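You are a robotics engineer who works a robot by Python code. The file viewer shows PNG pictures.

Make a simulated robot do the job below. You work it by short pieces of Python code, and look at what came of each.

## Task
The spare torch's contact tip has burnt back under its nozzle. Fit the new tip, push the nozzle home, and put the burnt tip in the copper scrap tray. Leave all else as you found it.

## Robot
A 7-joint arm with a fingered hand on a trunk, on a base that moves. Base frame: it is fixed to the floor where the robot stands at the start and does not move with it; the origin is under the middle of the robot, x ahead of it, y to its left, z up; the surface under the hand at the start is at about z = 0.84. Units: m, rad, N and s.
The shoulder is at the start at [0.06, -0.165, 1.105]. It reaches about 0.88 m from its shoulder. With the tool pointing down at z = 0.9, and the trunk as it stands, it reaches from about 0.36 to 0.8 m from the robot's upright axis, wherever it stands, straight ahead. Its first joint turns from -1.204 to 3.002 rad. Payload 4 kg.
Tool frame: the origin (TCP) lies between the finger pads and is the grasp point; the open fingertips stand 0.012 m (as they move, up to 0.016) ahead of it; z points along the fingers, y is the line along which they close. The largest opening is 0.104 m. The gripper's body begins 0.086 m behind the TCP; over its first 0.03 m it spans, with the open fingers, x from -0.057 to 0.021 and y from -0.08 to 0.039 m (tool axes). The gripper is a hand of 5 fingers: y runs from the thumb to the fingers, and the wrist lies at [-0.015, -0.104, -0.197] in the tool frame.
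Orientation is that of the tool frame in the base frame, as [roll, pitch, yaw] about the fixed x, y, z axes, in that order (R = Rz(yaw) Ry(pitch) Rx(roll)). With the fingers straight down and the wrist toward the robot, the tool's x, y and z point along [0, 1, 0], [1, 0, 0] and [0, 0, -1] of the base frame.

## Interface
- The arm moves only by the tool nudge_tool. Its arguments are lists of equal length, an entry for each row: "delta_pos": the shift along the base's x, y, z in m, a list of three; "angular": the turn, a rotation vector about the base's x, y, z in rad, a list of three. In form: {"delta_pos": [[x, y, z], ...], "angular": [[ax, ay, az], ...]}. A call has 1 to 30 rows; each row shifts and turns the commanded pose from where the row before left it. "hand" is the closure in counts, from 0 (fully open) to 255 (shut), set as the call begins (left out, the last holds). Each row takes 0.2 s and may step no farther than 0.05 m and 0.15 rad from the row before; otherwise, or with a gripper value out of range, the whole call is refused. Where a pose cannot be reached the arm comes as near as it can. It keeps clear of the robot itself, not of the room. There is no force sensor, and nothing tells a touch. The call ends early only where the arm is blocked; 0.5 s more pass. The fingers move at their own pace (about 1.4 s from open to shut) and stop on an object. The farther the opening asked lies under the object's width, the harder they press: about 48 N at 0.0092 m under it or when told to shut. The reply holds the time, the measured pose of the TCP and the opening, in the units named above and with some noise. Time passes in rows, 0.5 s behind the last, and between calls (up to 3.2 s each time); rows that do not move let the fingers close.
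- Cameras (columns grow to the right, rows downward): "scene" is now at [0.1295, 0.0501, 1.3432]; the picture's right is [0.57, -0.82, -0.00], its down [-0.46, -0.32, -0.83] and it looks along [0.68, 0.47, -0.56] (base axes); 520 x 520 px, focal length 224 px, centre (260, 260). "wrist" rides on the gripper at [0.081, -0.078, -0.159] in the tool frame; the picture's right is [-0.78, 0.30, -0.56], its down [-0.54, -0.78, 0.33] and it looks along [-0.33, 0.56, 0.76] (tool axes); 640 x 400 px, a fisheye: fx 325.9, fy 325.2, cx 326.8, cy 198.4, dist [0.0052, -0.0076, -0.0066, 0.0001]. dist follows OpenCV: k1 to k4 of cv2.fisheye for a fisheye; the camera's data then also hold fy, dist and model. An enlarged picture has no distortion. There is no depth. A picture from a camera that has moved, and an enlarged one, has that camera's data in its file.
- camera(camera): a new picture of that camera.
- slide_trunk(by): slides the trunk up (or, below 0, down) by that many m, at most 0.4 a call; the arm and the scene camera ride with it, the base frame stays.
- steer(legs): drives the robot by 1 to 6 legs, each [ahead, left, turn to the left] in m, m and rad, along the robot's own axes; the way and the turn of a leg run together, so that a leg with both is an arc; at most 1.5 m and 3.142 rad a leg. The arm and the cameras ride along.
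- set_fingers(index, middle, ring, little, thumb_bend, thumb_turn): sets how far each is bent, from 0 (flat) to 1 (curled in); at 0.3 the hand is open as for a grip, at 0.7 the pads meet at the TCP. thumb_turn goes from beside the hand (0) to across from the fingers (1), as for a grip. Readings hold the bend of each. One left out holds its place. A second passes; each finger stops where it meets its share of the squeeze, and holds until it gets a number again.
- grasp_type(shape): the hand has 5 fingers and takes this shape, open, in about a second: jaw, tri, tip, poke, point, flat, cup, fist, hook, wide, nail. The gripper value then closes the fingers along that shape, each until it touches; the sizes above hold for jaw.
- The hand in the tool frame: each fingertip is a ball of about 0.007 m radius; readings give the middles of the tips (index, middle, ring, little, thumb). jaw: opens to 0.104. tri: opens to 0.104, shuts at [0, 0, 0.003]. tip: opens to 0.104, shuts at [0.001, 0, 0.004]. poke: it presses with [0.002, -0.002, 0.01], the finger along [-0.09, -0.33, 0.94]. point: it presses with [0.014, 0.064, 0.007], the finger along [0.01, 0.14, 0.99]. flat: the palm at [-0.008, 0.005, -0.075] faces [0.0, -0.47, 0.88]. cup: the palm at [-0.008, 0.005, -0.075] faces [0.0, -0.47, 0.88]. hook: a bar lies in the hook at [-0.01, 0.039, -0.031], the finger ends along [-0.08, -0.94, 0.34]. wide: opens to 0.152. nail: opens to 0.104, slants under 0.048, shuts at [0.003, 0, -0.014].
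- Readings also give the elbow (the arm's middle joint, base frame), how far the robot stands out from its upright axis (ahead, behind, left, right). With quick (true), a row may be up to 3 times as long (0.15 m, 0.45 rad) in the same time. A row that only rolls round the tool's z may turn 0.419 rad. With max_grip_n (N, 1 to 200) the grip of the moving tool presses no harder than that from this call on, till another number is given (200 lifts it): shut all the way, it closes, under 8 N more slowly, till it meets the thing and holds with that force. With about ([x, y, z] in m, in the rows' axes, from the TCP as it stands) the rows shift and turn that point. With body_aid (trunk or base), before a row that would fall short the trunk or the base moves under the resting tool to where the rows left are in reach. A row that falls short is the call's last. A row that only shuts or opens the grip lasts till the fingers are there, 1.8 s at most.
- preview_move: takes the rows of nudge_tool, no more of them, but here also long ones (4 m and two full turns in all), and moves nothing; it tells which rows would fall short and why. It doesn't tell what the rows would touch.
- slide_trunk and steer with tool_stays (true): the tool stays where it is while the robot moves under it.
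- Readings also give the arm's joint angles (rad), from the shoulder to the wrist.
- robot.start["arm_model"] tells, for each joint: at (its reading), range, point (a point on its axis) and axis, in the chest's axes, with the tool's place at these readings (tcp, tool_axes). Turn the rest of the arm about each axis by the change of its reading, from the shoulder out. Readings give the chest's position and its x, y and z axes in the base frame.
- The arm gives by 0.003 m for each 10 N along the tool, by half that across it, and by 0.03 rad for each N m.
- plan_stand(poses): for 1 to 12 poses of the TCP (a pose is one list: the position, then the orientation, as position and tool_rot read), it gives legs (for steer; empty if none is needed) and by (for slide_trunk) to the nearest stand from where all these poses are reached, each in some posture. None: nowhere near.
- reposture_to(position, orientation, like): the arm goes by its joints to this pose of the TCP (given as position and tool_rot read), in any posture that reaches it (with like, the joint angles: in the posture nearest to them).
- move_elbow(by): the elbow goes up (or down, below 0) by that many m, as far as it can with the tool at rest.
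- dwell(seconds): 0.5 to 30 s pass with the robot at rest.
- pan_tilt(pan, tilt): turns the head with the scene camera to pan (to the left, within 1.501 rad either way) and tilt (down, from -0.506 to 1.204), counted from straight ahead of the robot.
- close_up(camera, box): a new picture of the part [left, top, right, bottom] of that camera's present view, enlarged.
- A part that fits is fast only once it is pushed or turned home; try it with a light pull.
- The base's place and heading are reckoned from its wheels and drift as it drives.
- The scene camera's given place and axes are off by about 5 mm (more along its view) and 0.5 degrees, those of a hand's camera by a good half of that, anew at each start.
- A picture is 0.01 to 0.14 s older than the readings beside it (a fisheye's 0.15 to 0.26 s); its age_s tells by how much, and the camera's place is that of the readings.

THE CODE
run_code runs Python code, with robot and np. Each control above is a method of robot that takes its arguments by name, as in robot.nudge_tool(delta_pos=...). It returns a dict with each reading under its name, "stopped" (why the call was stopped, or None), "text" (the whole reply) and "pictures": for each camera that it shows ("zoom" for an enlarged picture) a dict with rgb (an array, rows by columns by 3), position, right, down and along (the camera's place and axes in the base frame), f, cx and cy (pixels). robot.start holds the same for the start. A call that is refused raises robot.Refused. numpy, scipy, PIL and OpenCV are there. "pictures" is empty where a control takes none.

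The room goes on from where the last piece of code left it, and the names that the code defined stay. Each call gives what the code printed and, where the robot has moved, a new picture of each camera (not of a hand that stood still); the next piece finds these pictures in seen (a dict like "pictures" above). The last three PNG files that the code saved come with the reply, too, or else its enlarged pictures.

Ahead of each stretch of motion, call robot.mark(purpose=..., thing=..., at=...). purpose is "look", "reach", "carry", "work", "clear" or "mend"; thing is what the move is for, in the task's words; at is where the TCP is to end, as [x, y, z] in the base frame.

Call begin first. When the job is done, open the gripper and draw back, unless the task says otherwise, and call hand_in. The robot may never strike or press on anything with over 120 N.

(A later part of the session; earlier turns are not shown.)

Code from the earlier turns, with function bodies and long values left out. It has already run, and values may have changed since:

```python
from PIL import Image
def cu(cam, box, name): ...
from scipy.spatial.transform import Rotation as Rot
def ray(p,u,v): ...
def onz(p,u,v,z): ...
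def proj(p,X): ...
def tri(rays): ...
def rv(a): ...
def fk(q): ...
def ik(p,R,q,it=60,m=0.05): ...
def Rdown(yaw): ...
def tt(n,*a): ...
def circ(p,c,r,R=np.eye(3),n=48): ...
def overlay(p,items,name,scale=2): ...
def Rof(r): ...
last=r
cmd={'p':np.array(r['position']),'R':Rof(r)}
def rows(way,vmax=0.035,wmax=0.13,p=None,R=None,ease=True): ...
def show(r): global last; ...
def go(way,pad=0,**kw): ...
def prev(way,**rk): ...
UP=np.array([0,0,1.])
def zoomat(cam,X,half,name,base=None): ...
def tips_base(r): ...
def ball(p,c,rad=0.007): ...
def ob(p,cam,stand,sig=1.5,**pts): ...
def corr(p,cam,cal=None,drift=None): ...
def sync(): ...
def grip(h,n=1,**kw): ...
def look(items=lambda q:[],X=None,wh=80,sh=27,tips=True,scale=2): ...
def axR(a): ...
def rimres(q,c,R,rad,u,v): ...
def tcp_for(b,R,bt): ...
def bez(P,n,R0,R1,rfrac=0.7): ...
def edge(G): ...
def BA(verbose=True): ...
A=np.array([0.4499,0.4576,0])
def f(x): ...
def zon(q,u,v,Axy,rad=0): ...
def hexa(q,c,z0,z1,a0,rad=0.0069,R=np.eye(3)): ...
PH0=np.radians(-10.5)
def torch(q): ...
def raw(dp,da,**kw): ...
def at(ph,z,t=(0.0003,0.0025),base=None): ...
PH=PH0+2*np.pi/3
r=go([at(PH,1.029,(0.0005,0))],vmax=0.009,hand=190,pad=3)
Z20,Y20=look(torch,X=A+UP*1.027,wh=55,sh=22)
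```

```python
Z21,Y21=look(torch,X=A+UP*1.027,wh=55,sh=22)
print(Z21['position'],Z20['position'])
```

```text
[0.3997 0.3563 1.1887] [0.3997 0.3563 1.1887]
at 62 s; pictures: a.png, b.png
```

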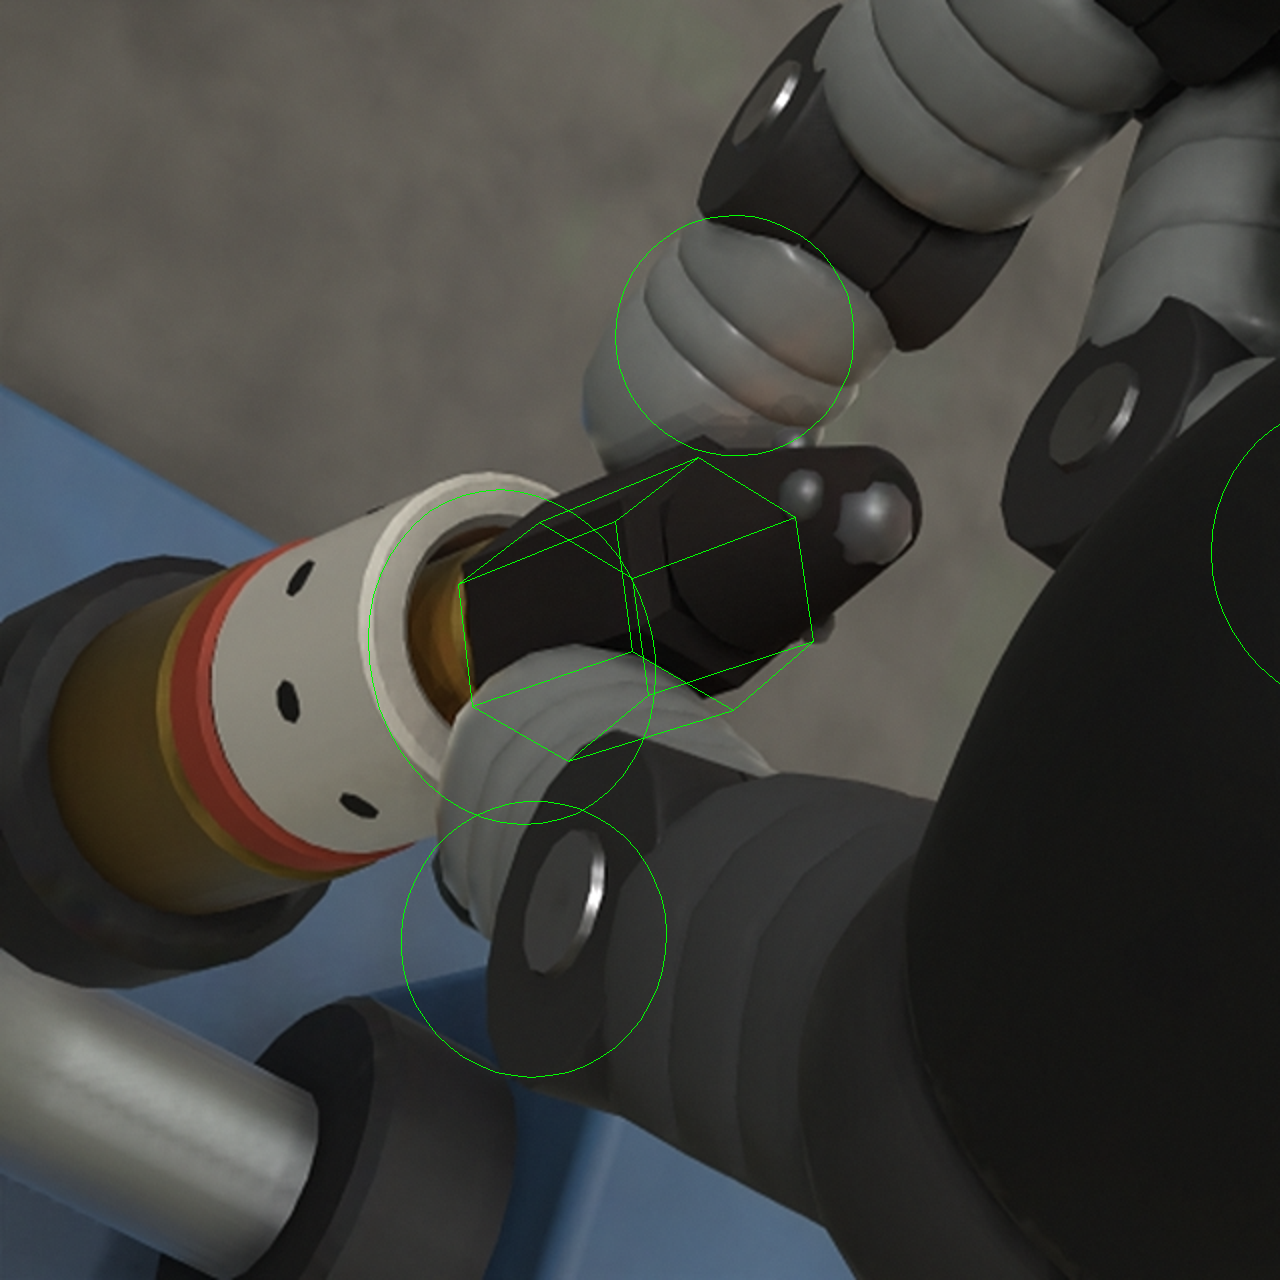

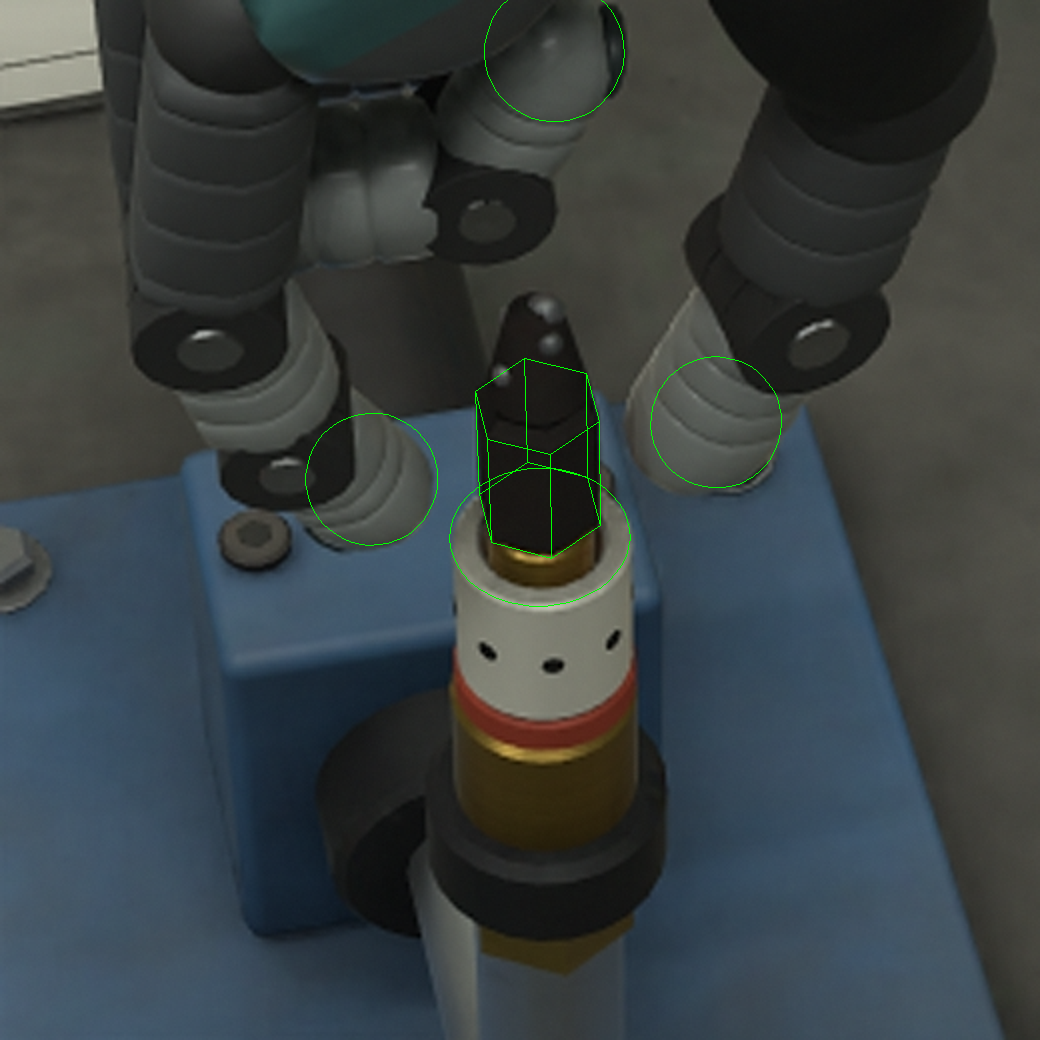

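```python
robot.mark(purpose='work',thing='burnt tip',at=(A+UP*1.029).tolist())
r=grip(255,n=3,max_grip_n=200)
Z22,Y22=look(torch,X=A+UP*1.027,wh=55,sh=22)
```

```text
t 64.4 stop None pos [0.4528 0.4591 1.0322] err [0.0024 0.0013 0.0032] yaw 1.906 rerr [ 0.0113 -0.0003 -0.0047] w 0.0051
  q [1.429, 0.901, -1.41, 1.775, 1.939, -1.145, -0.792] elbow [0.3616, 0.0724, 1.209] bend [0.69, 0.93, 0.95, 0.96, 0.72, 1.0]
  tips [[0.0015, 0.0103, 0.0025], [-0.0087, -0.0036, -0.0483], [-0.0243, -0.0067, -0.0554], [-0.036, -0.0082, -0.0616], [-0.0082, 0.0034, -0.0009]]
at 64 s; pictures: scene, wrist, a.png, b.png
```

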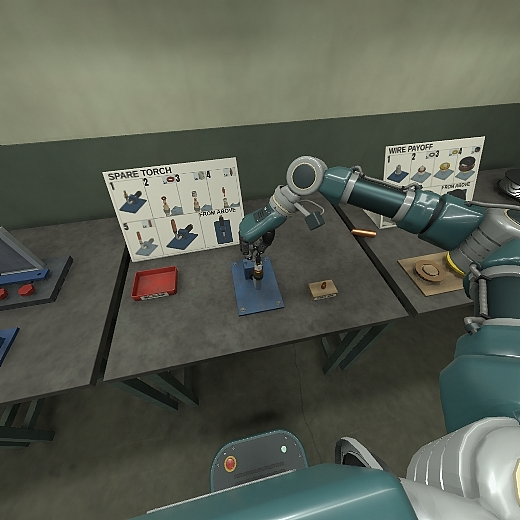

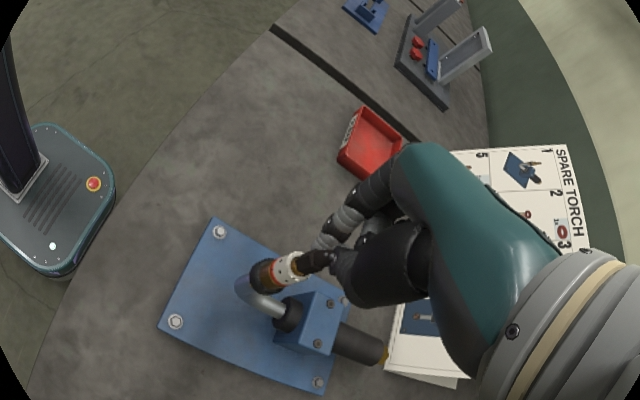

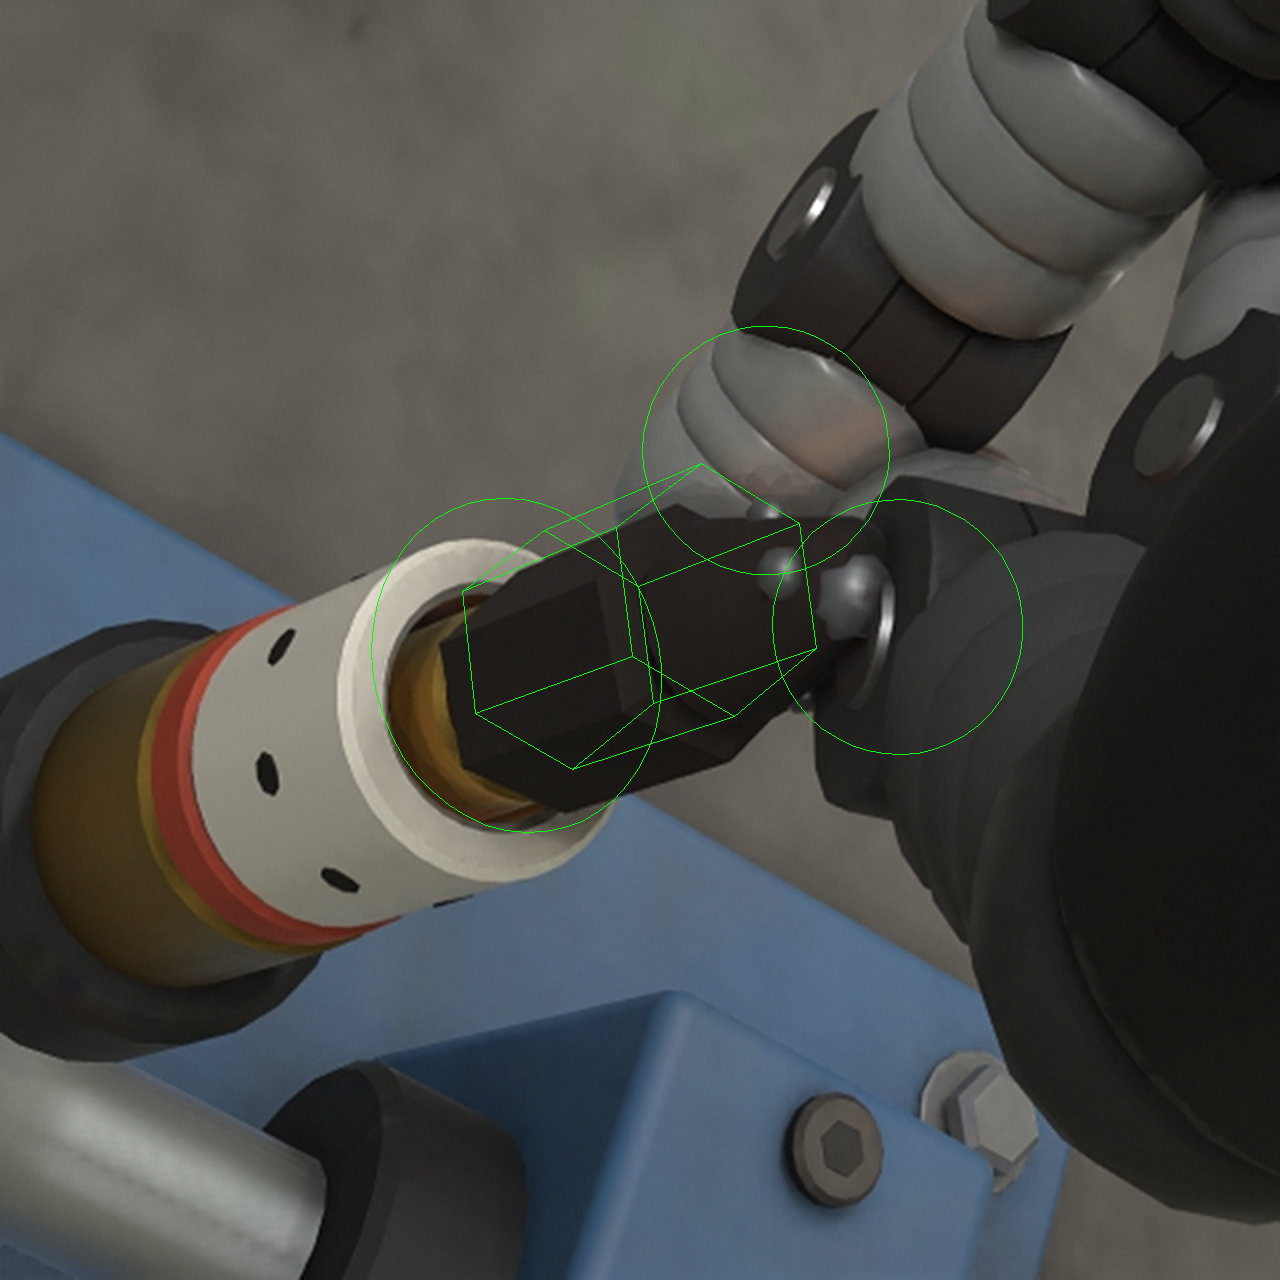

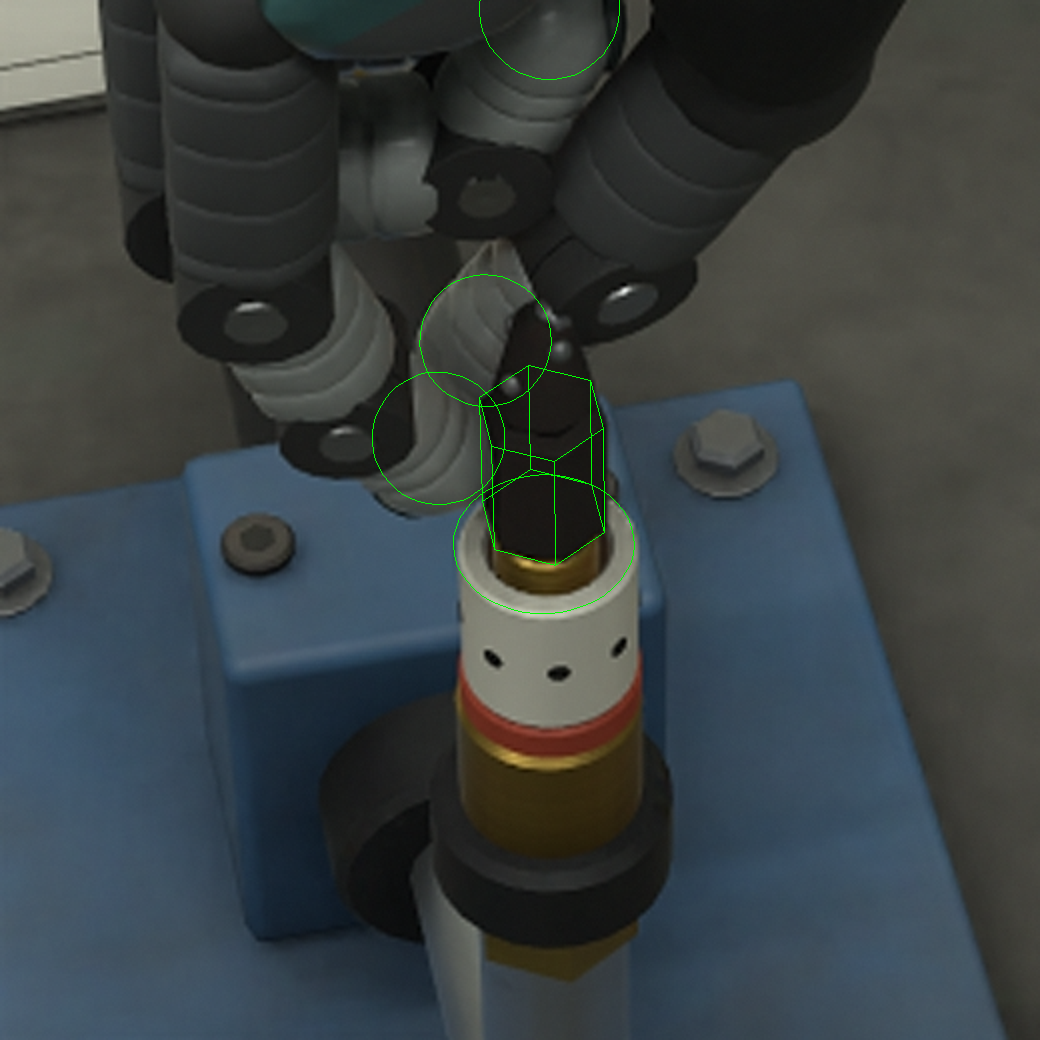

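```python
r=grip(175,n=6)
Z23,Y23=look(torch,X=A+UP*1.027,wh=55,sh=22)
Y23b=zoomat('scene',A+UP*1.03,14,'c.png');Image.fromarray(Y23b['rgb']).resize((1040,1040),Image.BICUBIC).save('c.png')
```

```text
t 66.5 stop None pos [0.4503 0.4582 1.0297] err [-0.0001  0.0004  0.0007] yaw 1.912 rerr [0.0055 0.0041 0.0012] w 0.0311
  q [1.428, 0.897, -1.412, 1.775, 1.937, -1.148, -0.791] elbow [0.3613, 0.0745, 1.2117] bend [0.57, 0.93, 0.95, 0.96, 0.58, 1.0]
  tips [[0.0001, 0.0237, 0.0035], [-0.0084, -0.004, -0.0466], [-0.025, -0.0065, -0.0548], [-0.036, -0.0082, -0.0616], [-0.0006, -0.0252, 0.0023]]
at 67 s; pictures: scene, wrist, a.png, b.png, c.png
```

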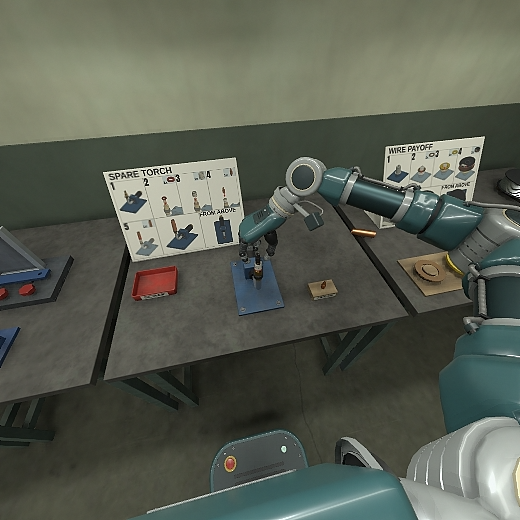

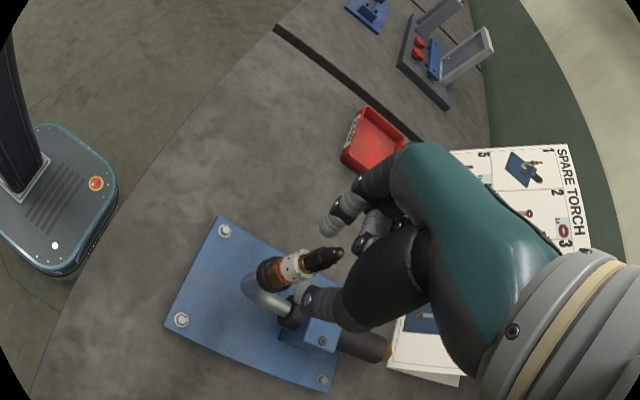

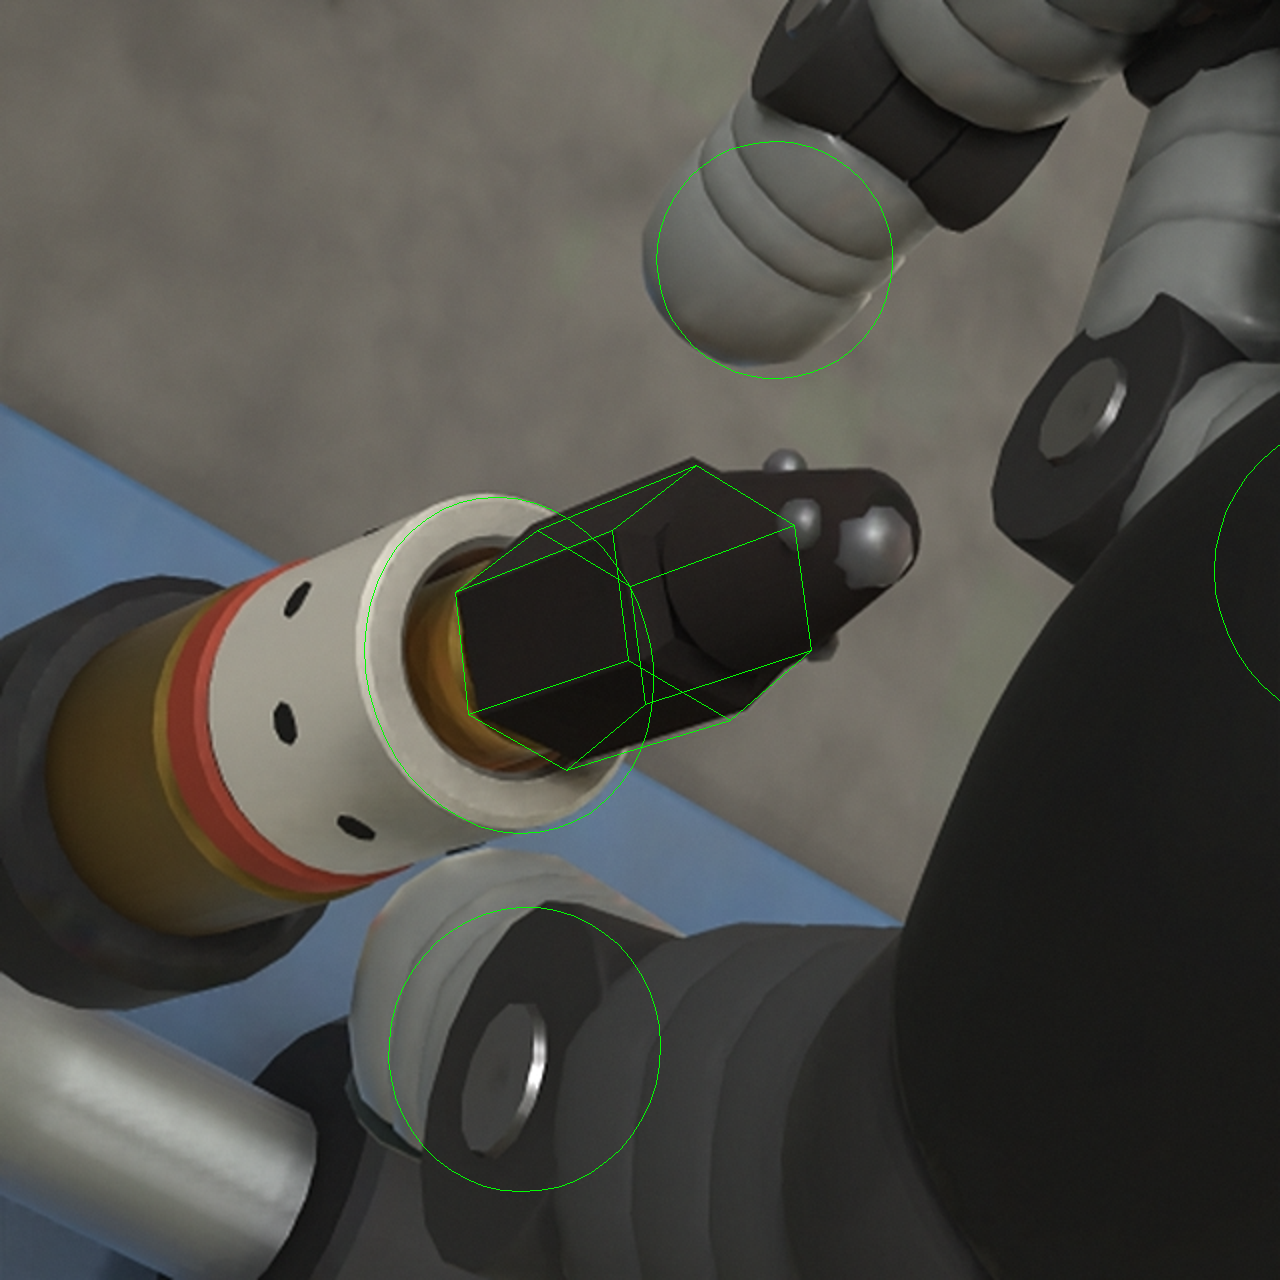

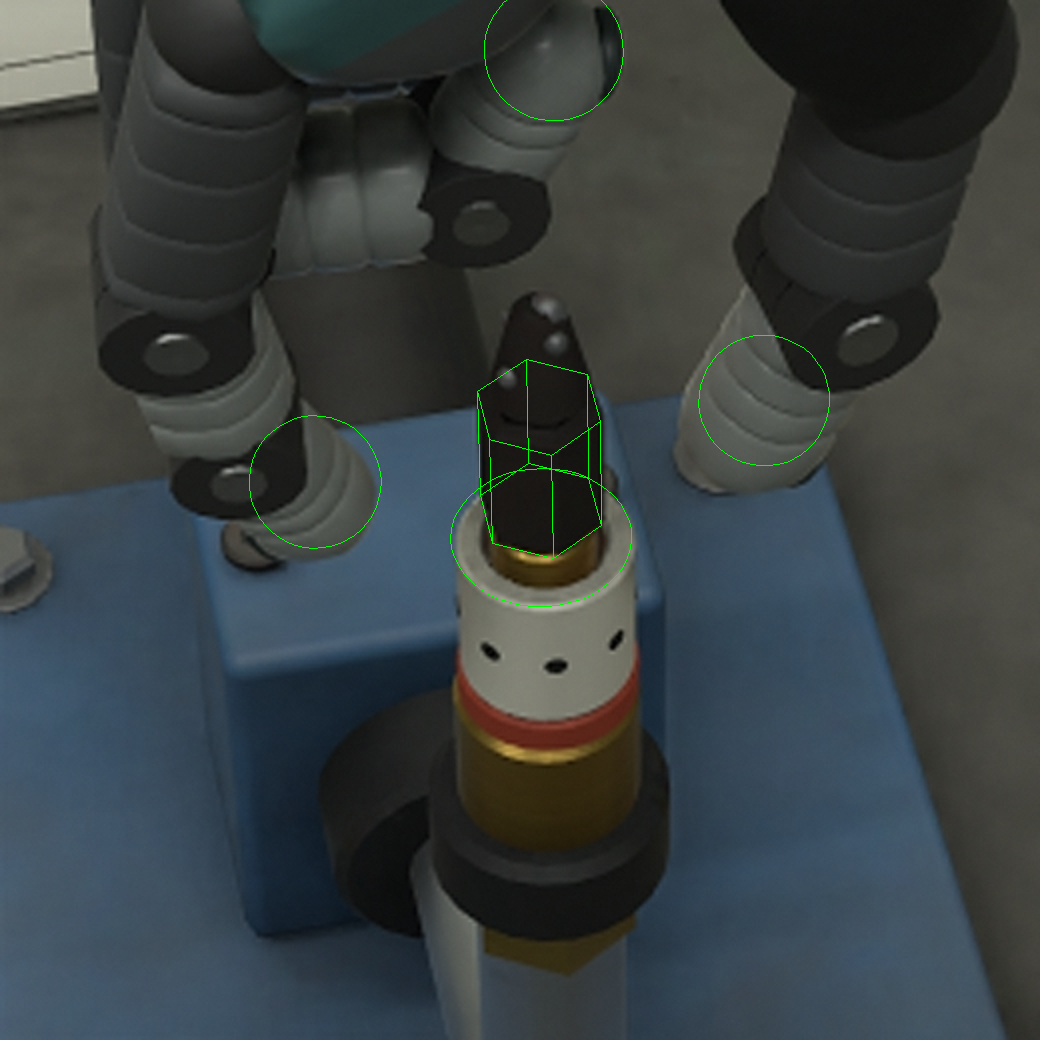

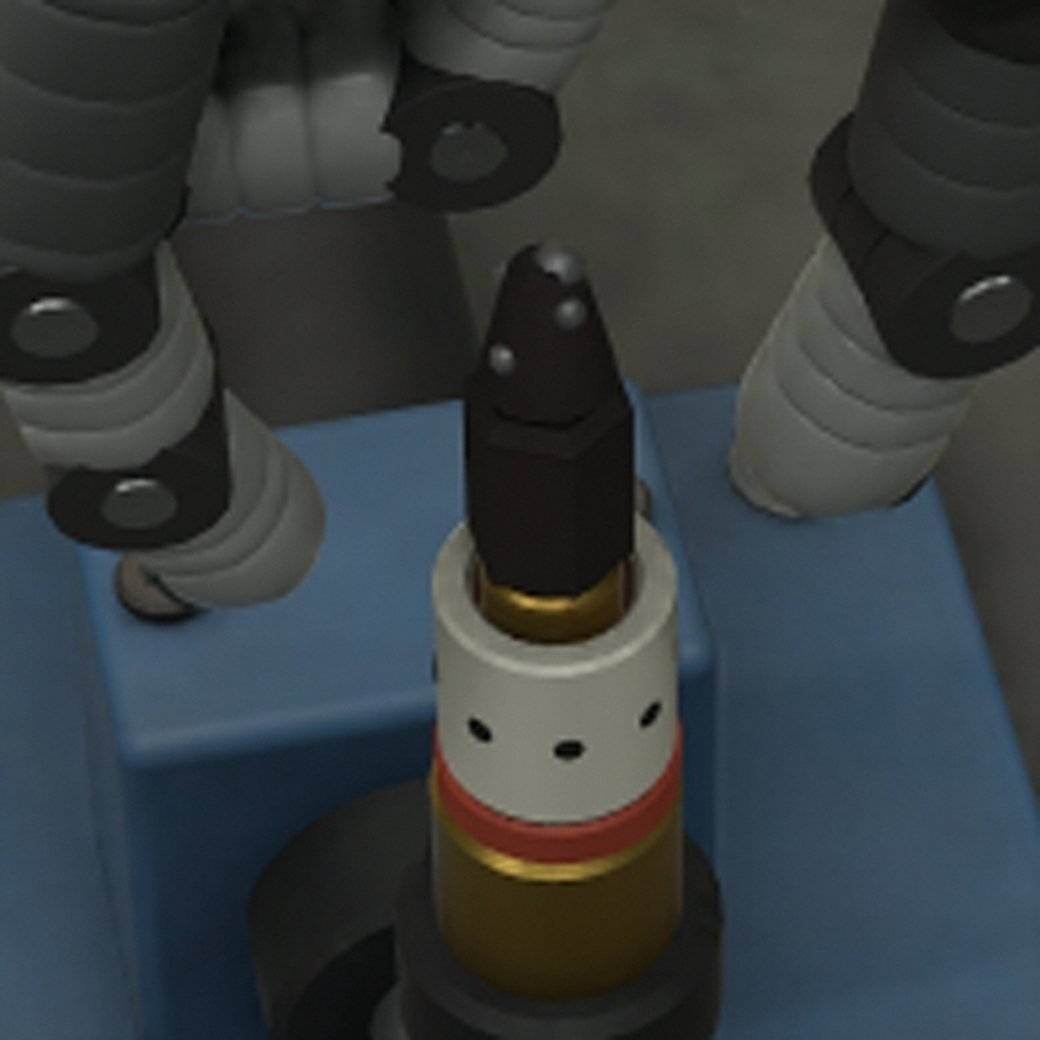

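```python
def Rside(psi,tilt=0):
    z=np.array([np.cos(psi)*np.cos(tilt),np.sin(psi)*np.cos(tilt),-np.sin(tilt)]);y=np.array([np.sin(psi),-np.cos(psi),0]);return np.c_[np.cross(y,z),y,z]
def chest(r): return np.array(r['chest position']),np.array(r['chest axes']).T
Cp,CR=chest(last)
def ikb(p,R,q,it=80): return ik(CR.T@(p-Cp),CR.T@R,q,it)
qn=np.array(last['joint angles'])
def side(psi,z=1.026,tz=0.003,ty=0.0,base=None):
    base=A if base is None else base
    R=Rside(psi);return (base+UP*z-R@np.array([0,ty,tz]),R)
# follow a path from the present pose
R0=cmd['R'];P1,R1=side(np.radians(83.5));a=Rot.from_matrix(R1@R0.T).as_rotvec();print(np.linalg.norm(a))
q=qn.copy()
for t in np.linspace(0,1,15):
    q,ok=ikb(A+UP*1.08,rv(a*t)@R0,q,30)
    if not ok: print('fail',t)
print(q)
qs_=q.copy()
for sg in (-1,1):
    q=qs_.copy()
    for d in range(0,121,15):
        psi=83.5+sg*d;P,R=side(np.radians(psi));q,ok=ikb(P,R,q);ps=fk(q)[2]@CR.T+Cp
        print(psi,ok,np.round(q,2),'elbow',ps[3],'wrist',ps[5])
```

```text
2.373425789820385
[ 0.207   1.0931 -0.6823  2.2785  2.5013  0.4492  0.0038]
83.5 True [-0.    0.94 -0.54  2.17  2.3   0.31  0.04] elbow [ 0.171  -0.011   1.0292] wrist [0.3234 0.2704 1.0111]
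68.5 True [ 0.02  0.85 -0.67  2.25  2.3   0.7  -0.1 ] elbow [0.1672 0.0092 1.0057] wrist [0.2793 0.3095 1.0109]
53.5 True [ 0.01  0.65 -0.72  2.27  2.2   1.01 -0.25] elbow [0.1483 0.0579 0.9603] wrist [0.2468 0.3587 1.0109]
38.5 True [ 0.02  0.42 -0.76  2.21  2.02  1.25 -0.36] elbow [0.1272 0.1233 0.923 ] wrist [0.2282 0.4146 1.0109]
23.5 True [ 0.04  0.21 -0.78  2.1   1.82  1.45 -0.41] elbow [0.1126 0.1927 0.9039] wrist [0.2247 0.4733 1.011 ]
8.5 True [ 0.09  0.01 -0.76  1.93  1.62  1.61 -0.41] elbow [0.1041 0.2606 0.9009] wrist [0.2364 0.531  1.011 ]
-6.5 True [ 0.14 -0.18 -0.67  1.73  1.45  1.75 -0.38] elbow [0.1013 0.3253 0.9116] wrist [0.2627 0.5838 1.011 ]
-21.5 True [ 0.24 -0.33 -0.55  1.5   1.3   1.91 -0.32] elbow [0.112  0.3815 0.9338] wrist [0.3018 0.6281 1.0109]
-36.5 False [ 0.35 -0.35 -0.3   1.26  1.13  1.96 -0.23] elbow [0.1463 0.3949 0.9479] wrist [0.3832 0.6093 0.9742]
83.5 True [-0.    0.94 -0.54  2.17  2.3   0.31  0.04] elbow [ 0.171  -0.011   1.0292] wrist [0.3234 0.2704 1.0111]
98.5 True [ 0.    0.88 -0.37  2.02  2.23 -0.16  0.15] elbow [ 0.1696 -0.0009  1.0172] wrist [0.3762 0.2441 1.0109]
113.5 True [ 0.11  0.8  -0.31  1.84  2.25 -0.6   0.14] elbow [0.1888 0.0259 1.0005] wrist [0.434  0.2323 1.0109]
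128.5 True [ 0.29  0.73 -0.35  1.62  2.28 -0.97  0.11] elbow [0.2262 0.0584 0.9962] wrist [0.4928 0.2359 1.0109]
143.5 True [ 0.49  0.64 -0.42  1.38  2.29 -1.31  0.08] elbow [0.2688 0.0986 1.002 ] wrist [0.5487 0.2545 1.0109]
158.5 True [ 0.68  0.54 -0.53  1.12  2.3  -1.62  0.02] elbow [0.3106 0.145  1.0197] wrist [0.5978 0.2871 1.011 ]
173.5 True [ 0.9   0.44 -0.75  0.81  2.36 -1.89 -0.1 ] elbow [0.3505 0.1945 1.0559] wrist [0.637  0.3311 1.0109]
188.5 False [ 1.2   0.26 -1.45  0.33  2.75 -1.96 -0.41] elbow [0.3825 0.2767 1.1192] wrist [0.6663 0.3802 1.012 ]
203.5 False [ 1.27  0.23 -1.63  0.38  2.78 -1.96 -0.5 ] elbow [0.387  0.2893 1.1376] wrist [0.6623 0.4189 1.0368]
at 67 s; pictures: none, as the robot has not moved
```

```python
def boxdist(P,R,pts,lo=(-0.058,-0.068,-0.129),hi=(0.024,0.065,0.01)):
    L=(pts-P)@R;d=np.maximum(np.maximum(np.array(lo)-L,L-np.array(hi)),0);return np.linalg.norm(d,axis=1)
axis_pts=np.array([A+UP*z for z in np.linspace(0.9,1.045,30)])
PS=np.radians(83.5)
Pg,Rg=side(PS);Ppre=Pg-Rg[:,2]*0.045
p0=cmd['p']+UP*0.04
way=[(p0,cmd['R'],0.02)]+bez([p0,p0+UP*0.04-Rg[:,2]*0.03,Ppre+UP*0.05-Rg[:,2]*0.03,Ppre],18,cmd['R'],Rg,rfrac=0.92)
print([round(float(boxdist(w[0],w[1],axis_pts).min()),3) for w in way])
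dp,da,p,R=rows(way,wmax=0.149);print(len(dp))
w2=[side(PS)]+[side(PS+k*0.26) for k in range(1,5)]
dp2,da2,_,_=rows(w2,vmax=1,wmax=1,p=p,R=R)
print(robot.preview_move(delta_pos=dp+dp2,angular=da+da2)['text'])
```

```text
[0.014, 0.018, 0.022, 0.026, 0.03, 0.033, 0.036, 0.039, 0.041, 0.043, 0.045, 0.046, 0.046, 0.046, 0.046, 0.045, 0.043, 0.041, 0.038]
20
every row is in reach
fingertips at the last pose, as now bent (base frame): [[0.463, 0.477, 1.027], [0.487, 0.425, 1.018], [0.492, 0.417, 1.002], [0.497, 0.412, 0.991], [0.435, 0.438, 1.027]]
at 67 s; pictures: scene, wrist
```

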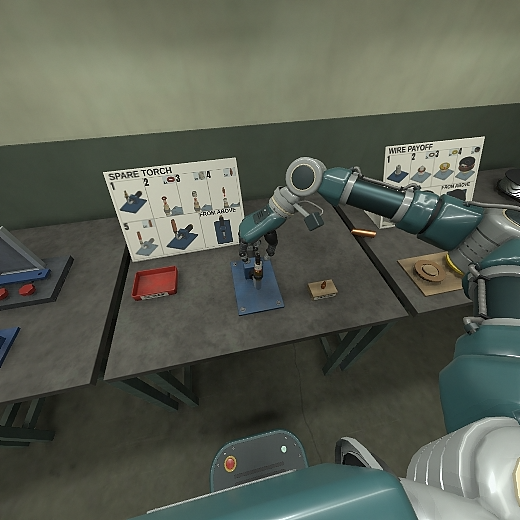

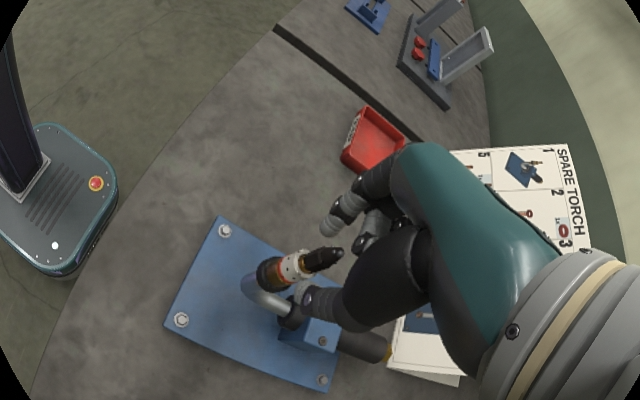

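```python
robot.mark(purpose='reach',thing='burnt tip',at=Pg.tolist())
r=go(way,wmax=0.149,pad=1);print(r['fingertips'])
HA=np.radians(23.5)
def torch(q): return hexa(q,A,1.0164,1.0333,HA)+[circ(q,A+UP*1.012,0.0098)]
Z24,Y24=look(torch,X=A+UP*1.027-Rg[:,2]*0.015,wh=70,sh=27)
```

```text
t 71.0 stop None pos [0.4445 0.4099 1.0261] err [ 0.     -0.      0.0001] yaw -0.116 rerr [-0.0001  0.0068 -0.0028] w 0.031
  q [-0.276, 0.887, -0.213, 2.197, 2.442, 0.126, -0.136] elbow [0.1142, -0.0203, 1.0235] bend [0.57, 0.93, 0.95, 0.96, 0.58, 1.0]
[[0.0001, 0.0237, 0.0035], [-0.0084, -0.004, -0.0466], [-0.025, -0.0065, -0.0548], [-0.036, -0.0082, -0.0616], [-0.0006, -0.0252, 0.0023]]
at 71 s; pictures: scene, wrist, a.png, b.png
```

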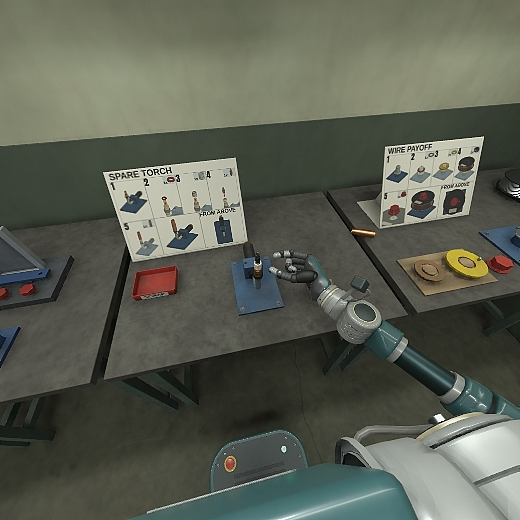

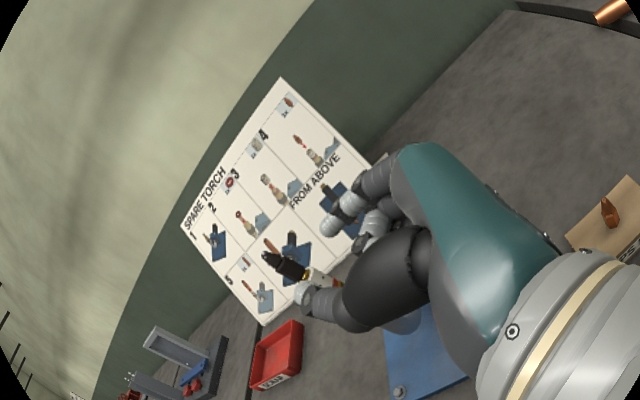

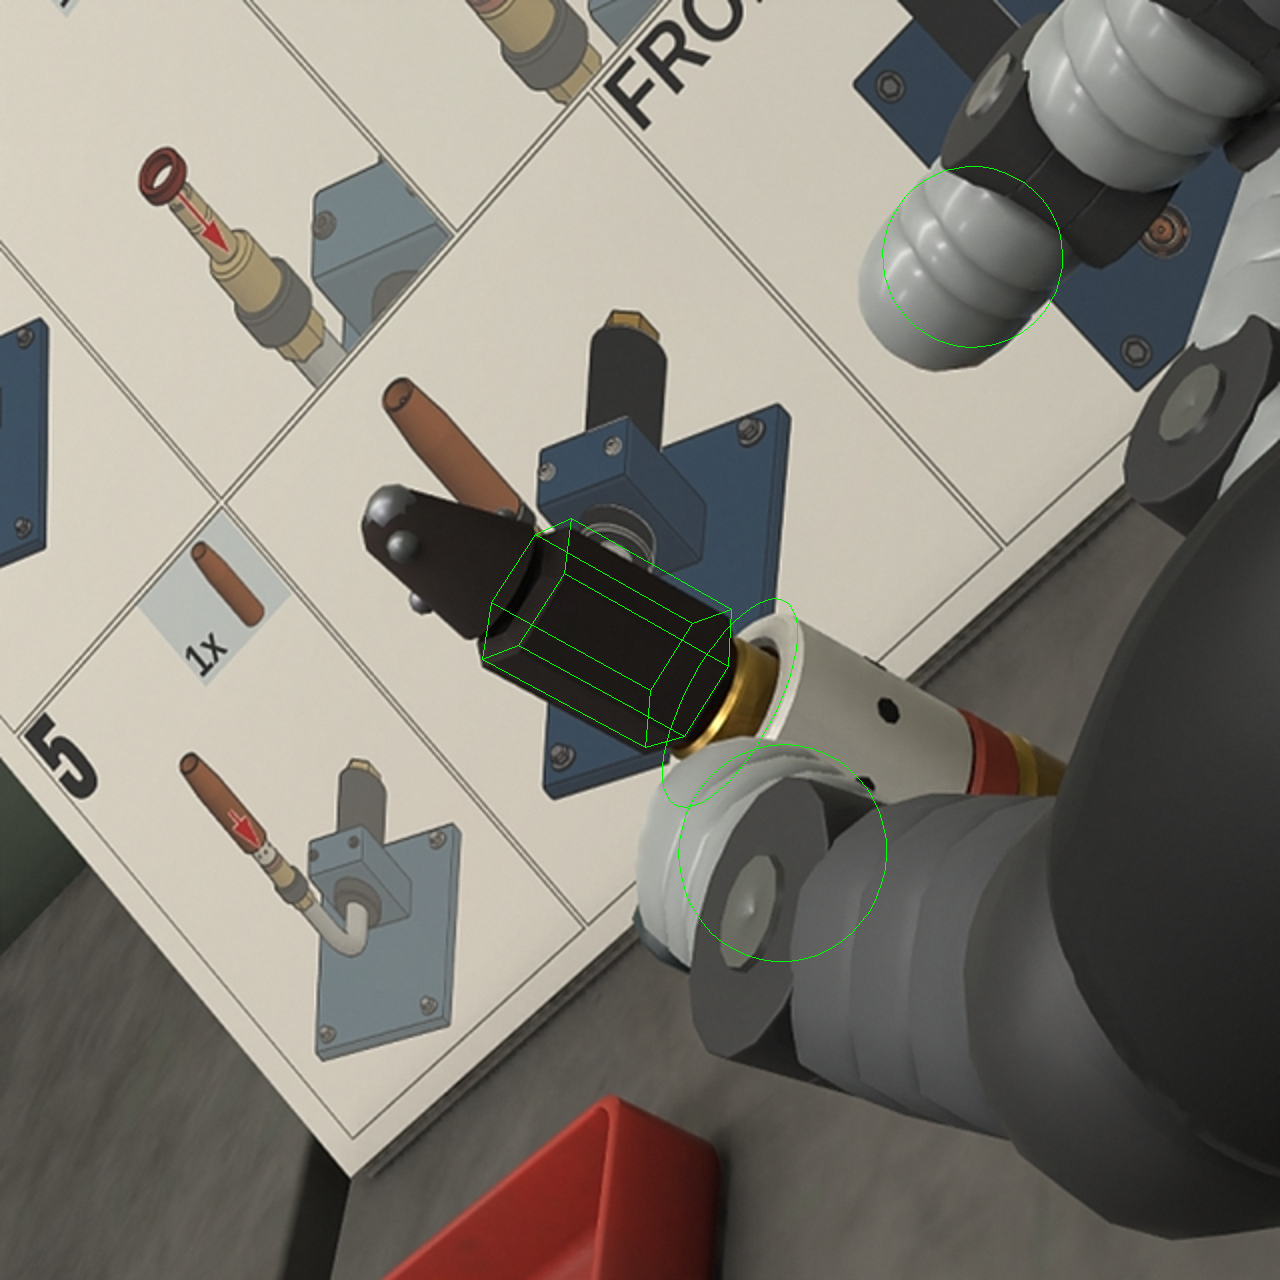

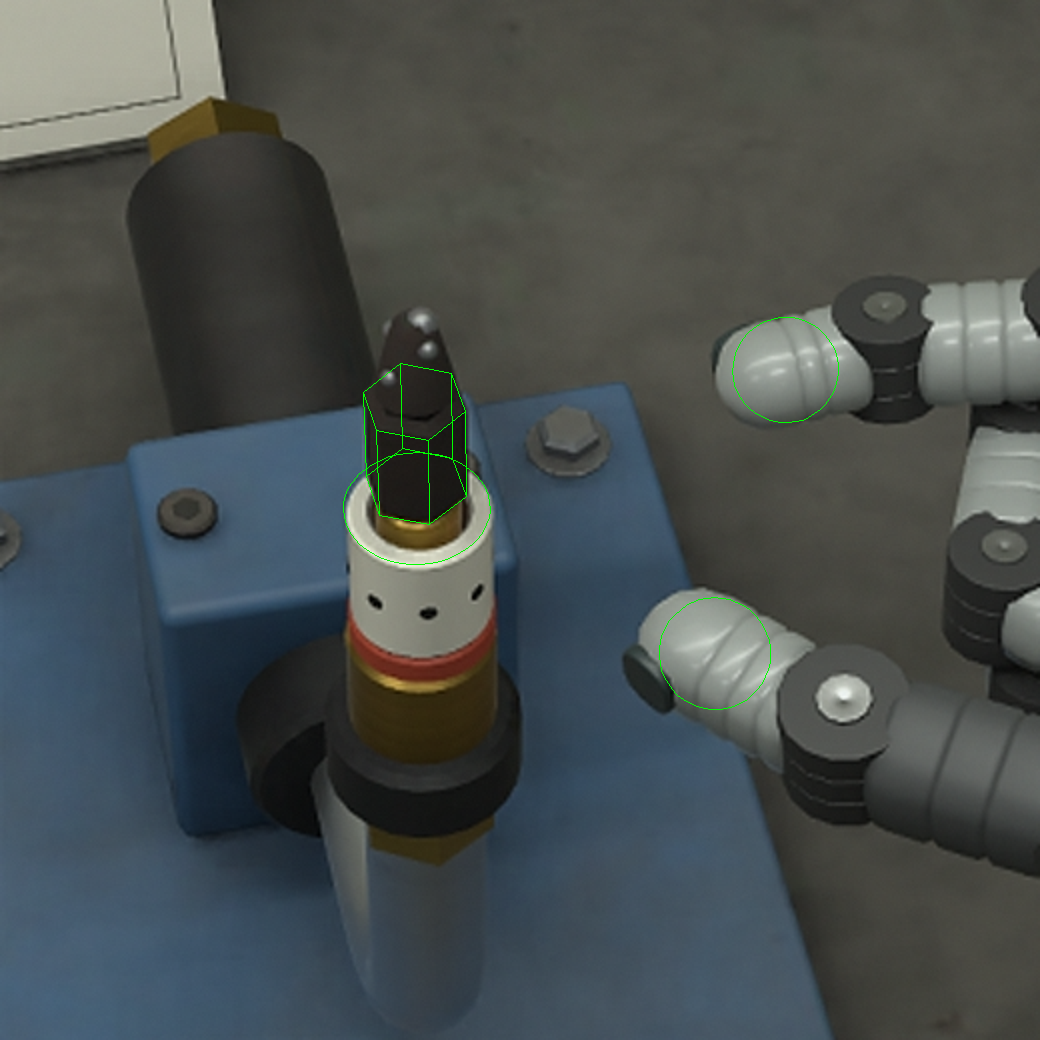

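```python
r=go([side(PS,z=1.026,tz=0.003)],vmax=0.012)
r=grip(255,n=3,max_grip_n=36)
Z25,Y25=look(torch,X=A+UP*1.027,wh=55,sh=22)
```

```text
t 72.2 stop None pos [0.4489 0.4557 1.0268] err [-0.0007  0.0011  0.0008] yaw -0.116 rerr [-0.0001  0.0068 -0.0028] w 0.031
  q [-0.061, 0.878, -0.454, 2.18, 2.473, 0.267, -0.18] elbow [0.1545, -0.0051, 1.0129] bend [0.57, 0.93, 0.95, 0.96, 0.58, 1.0]
t 74.4 stop None pos [0.448  0.4604 1.0267] err [-0.0016  0.0058  0.0007] yaw -0.112 rerr [-0.0008  0.0067  0.0012] w 0.0047
  q [-0.056, 0.873, -0.459, 2.18, 2.473, 0.267, -0.183] elbow [0.1552, -0.001, 1.0111] bend [0.68, 0.98, 1.0, 1.0, 0.68, 1.0]
  tips [[0.0006, 0.0094, 0.0042], [-0.009, -0.0029, -0.0544], [-0.025, -0.0069, -0.0628], [-0.0363, -0.0074, -0.0673], [0.0, -0.006, 0.0008]]
at 74 s; pictures: scene, wrist, a.png, b.png
```

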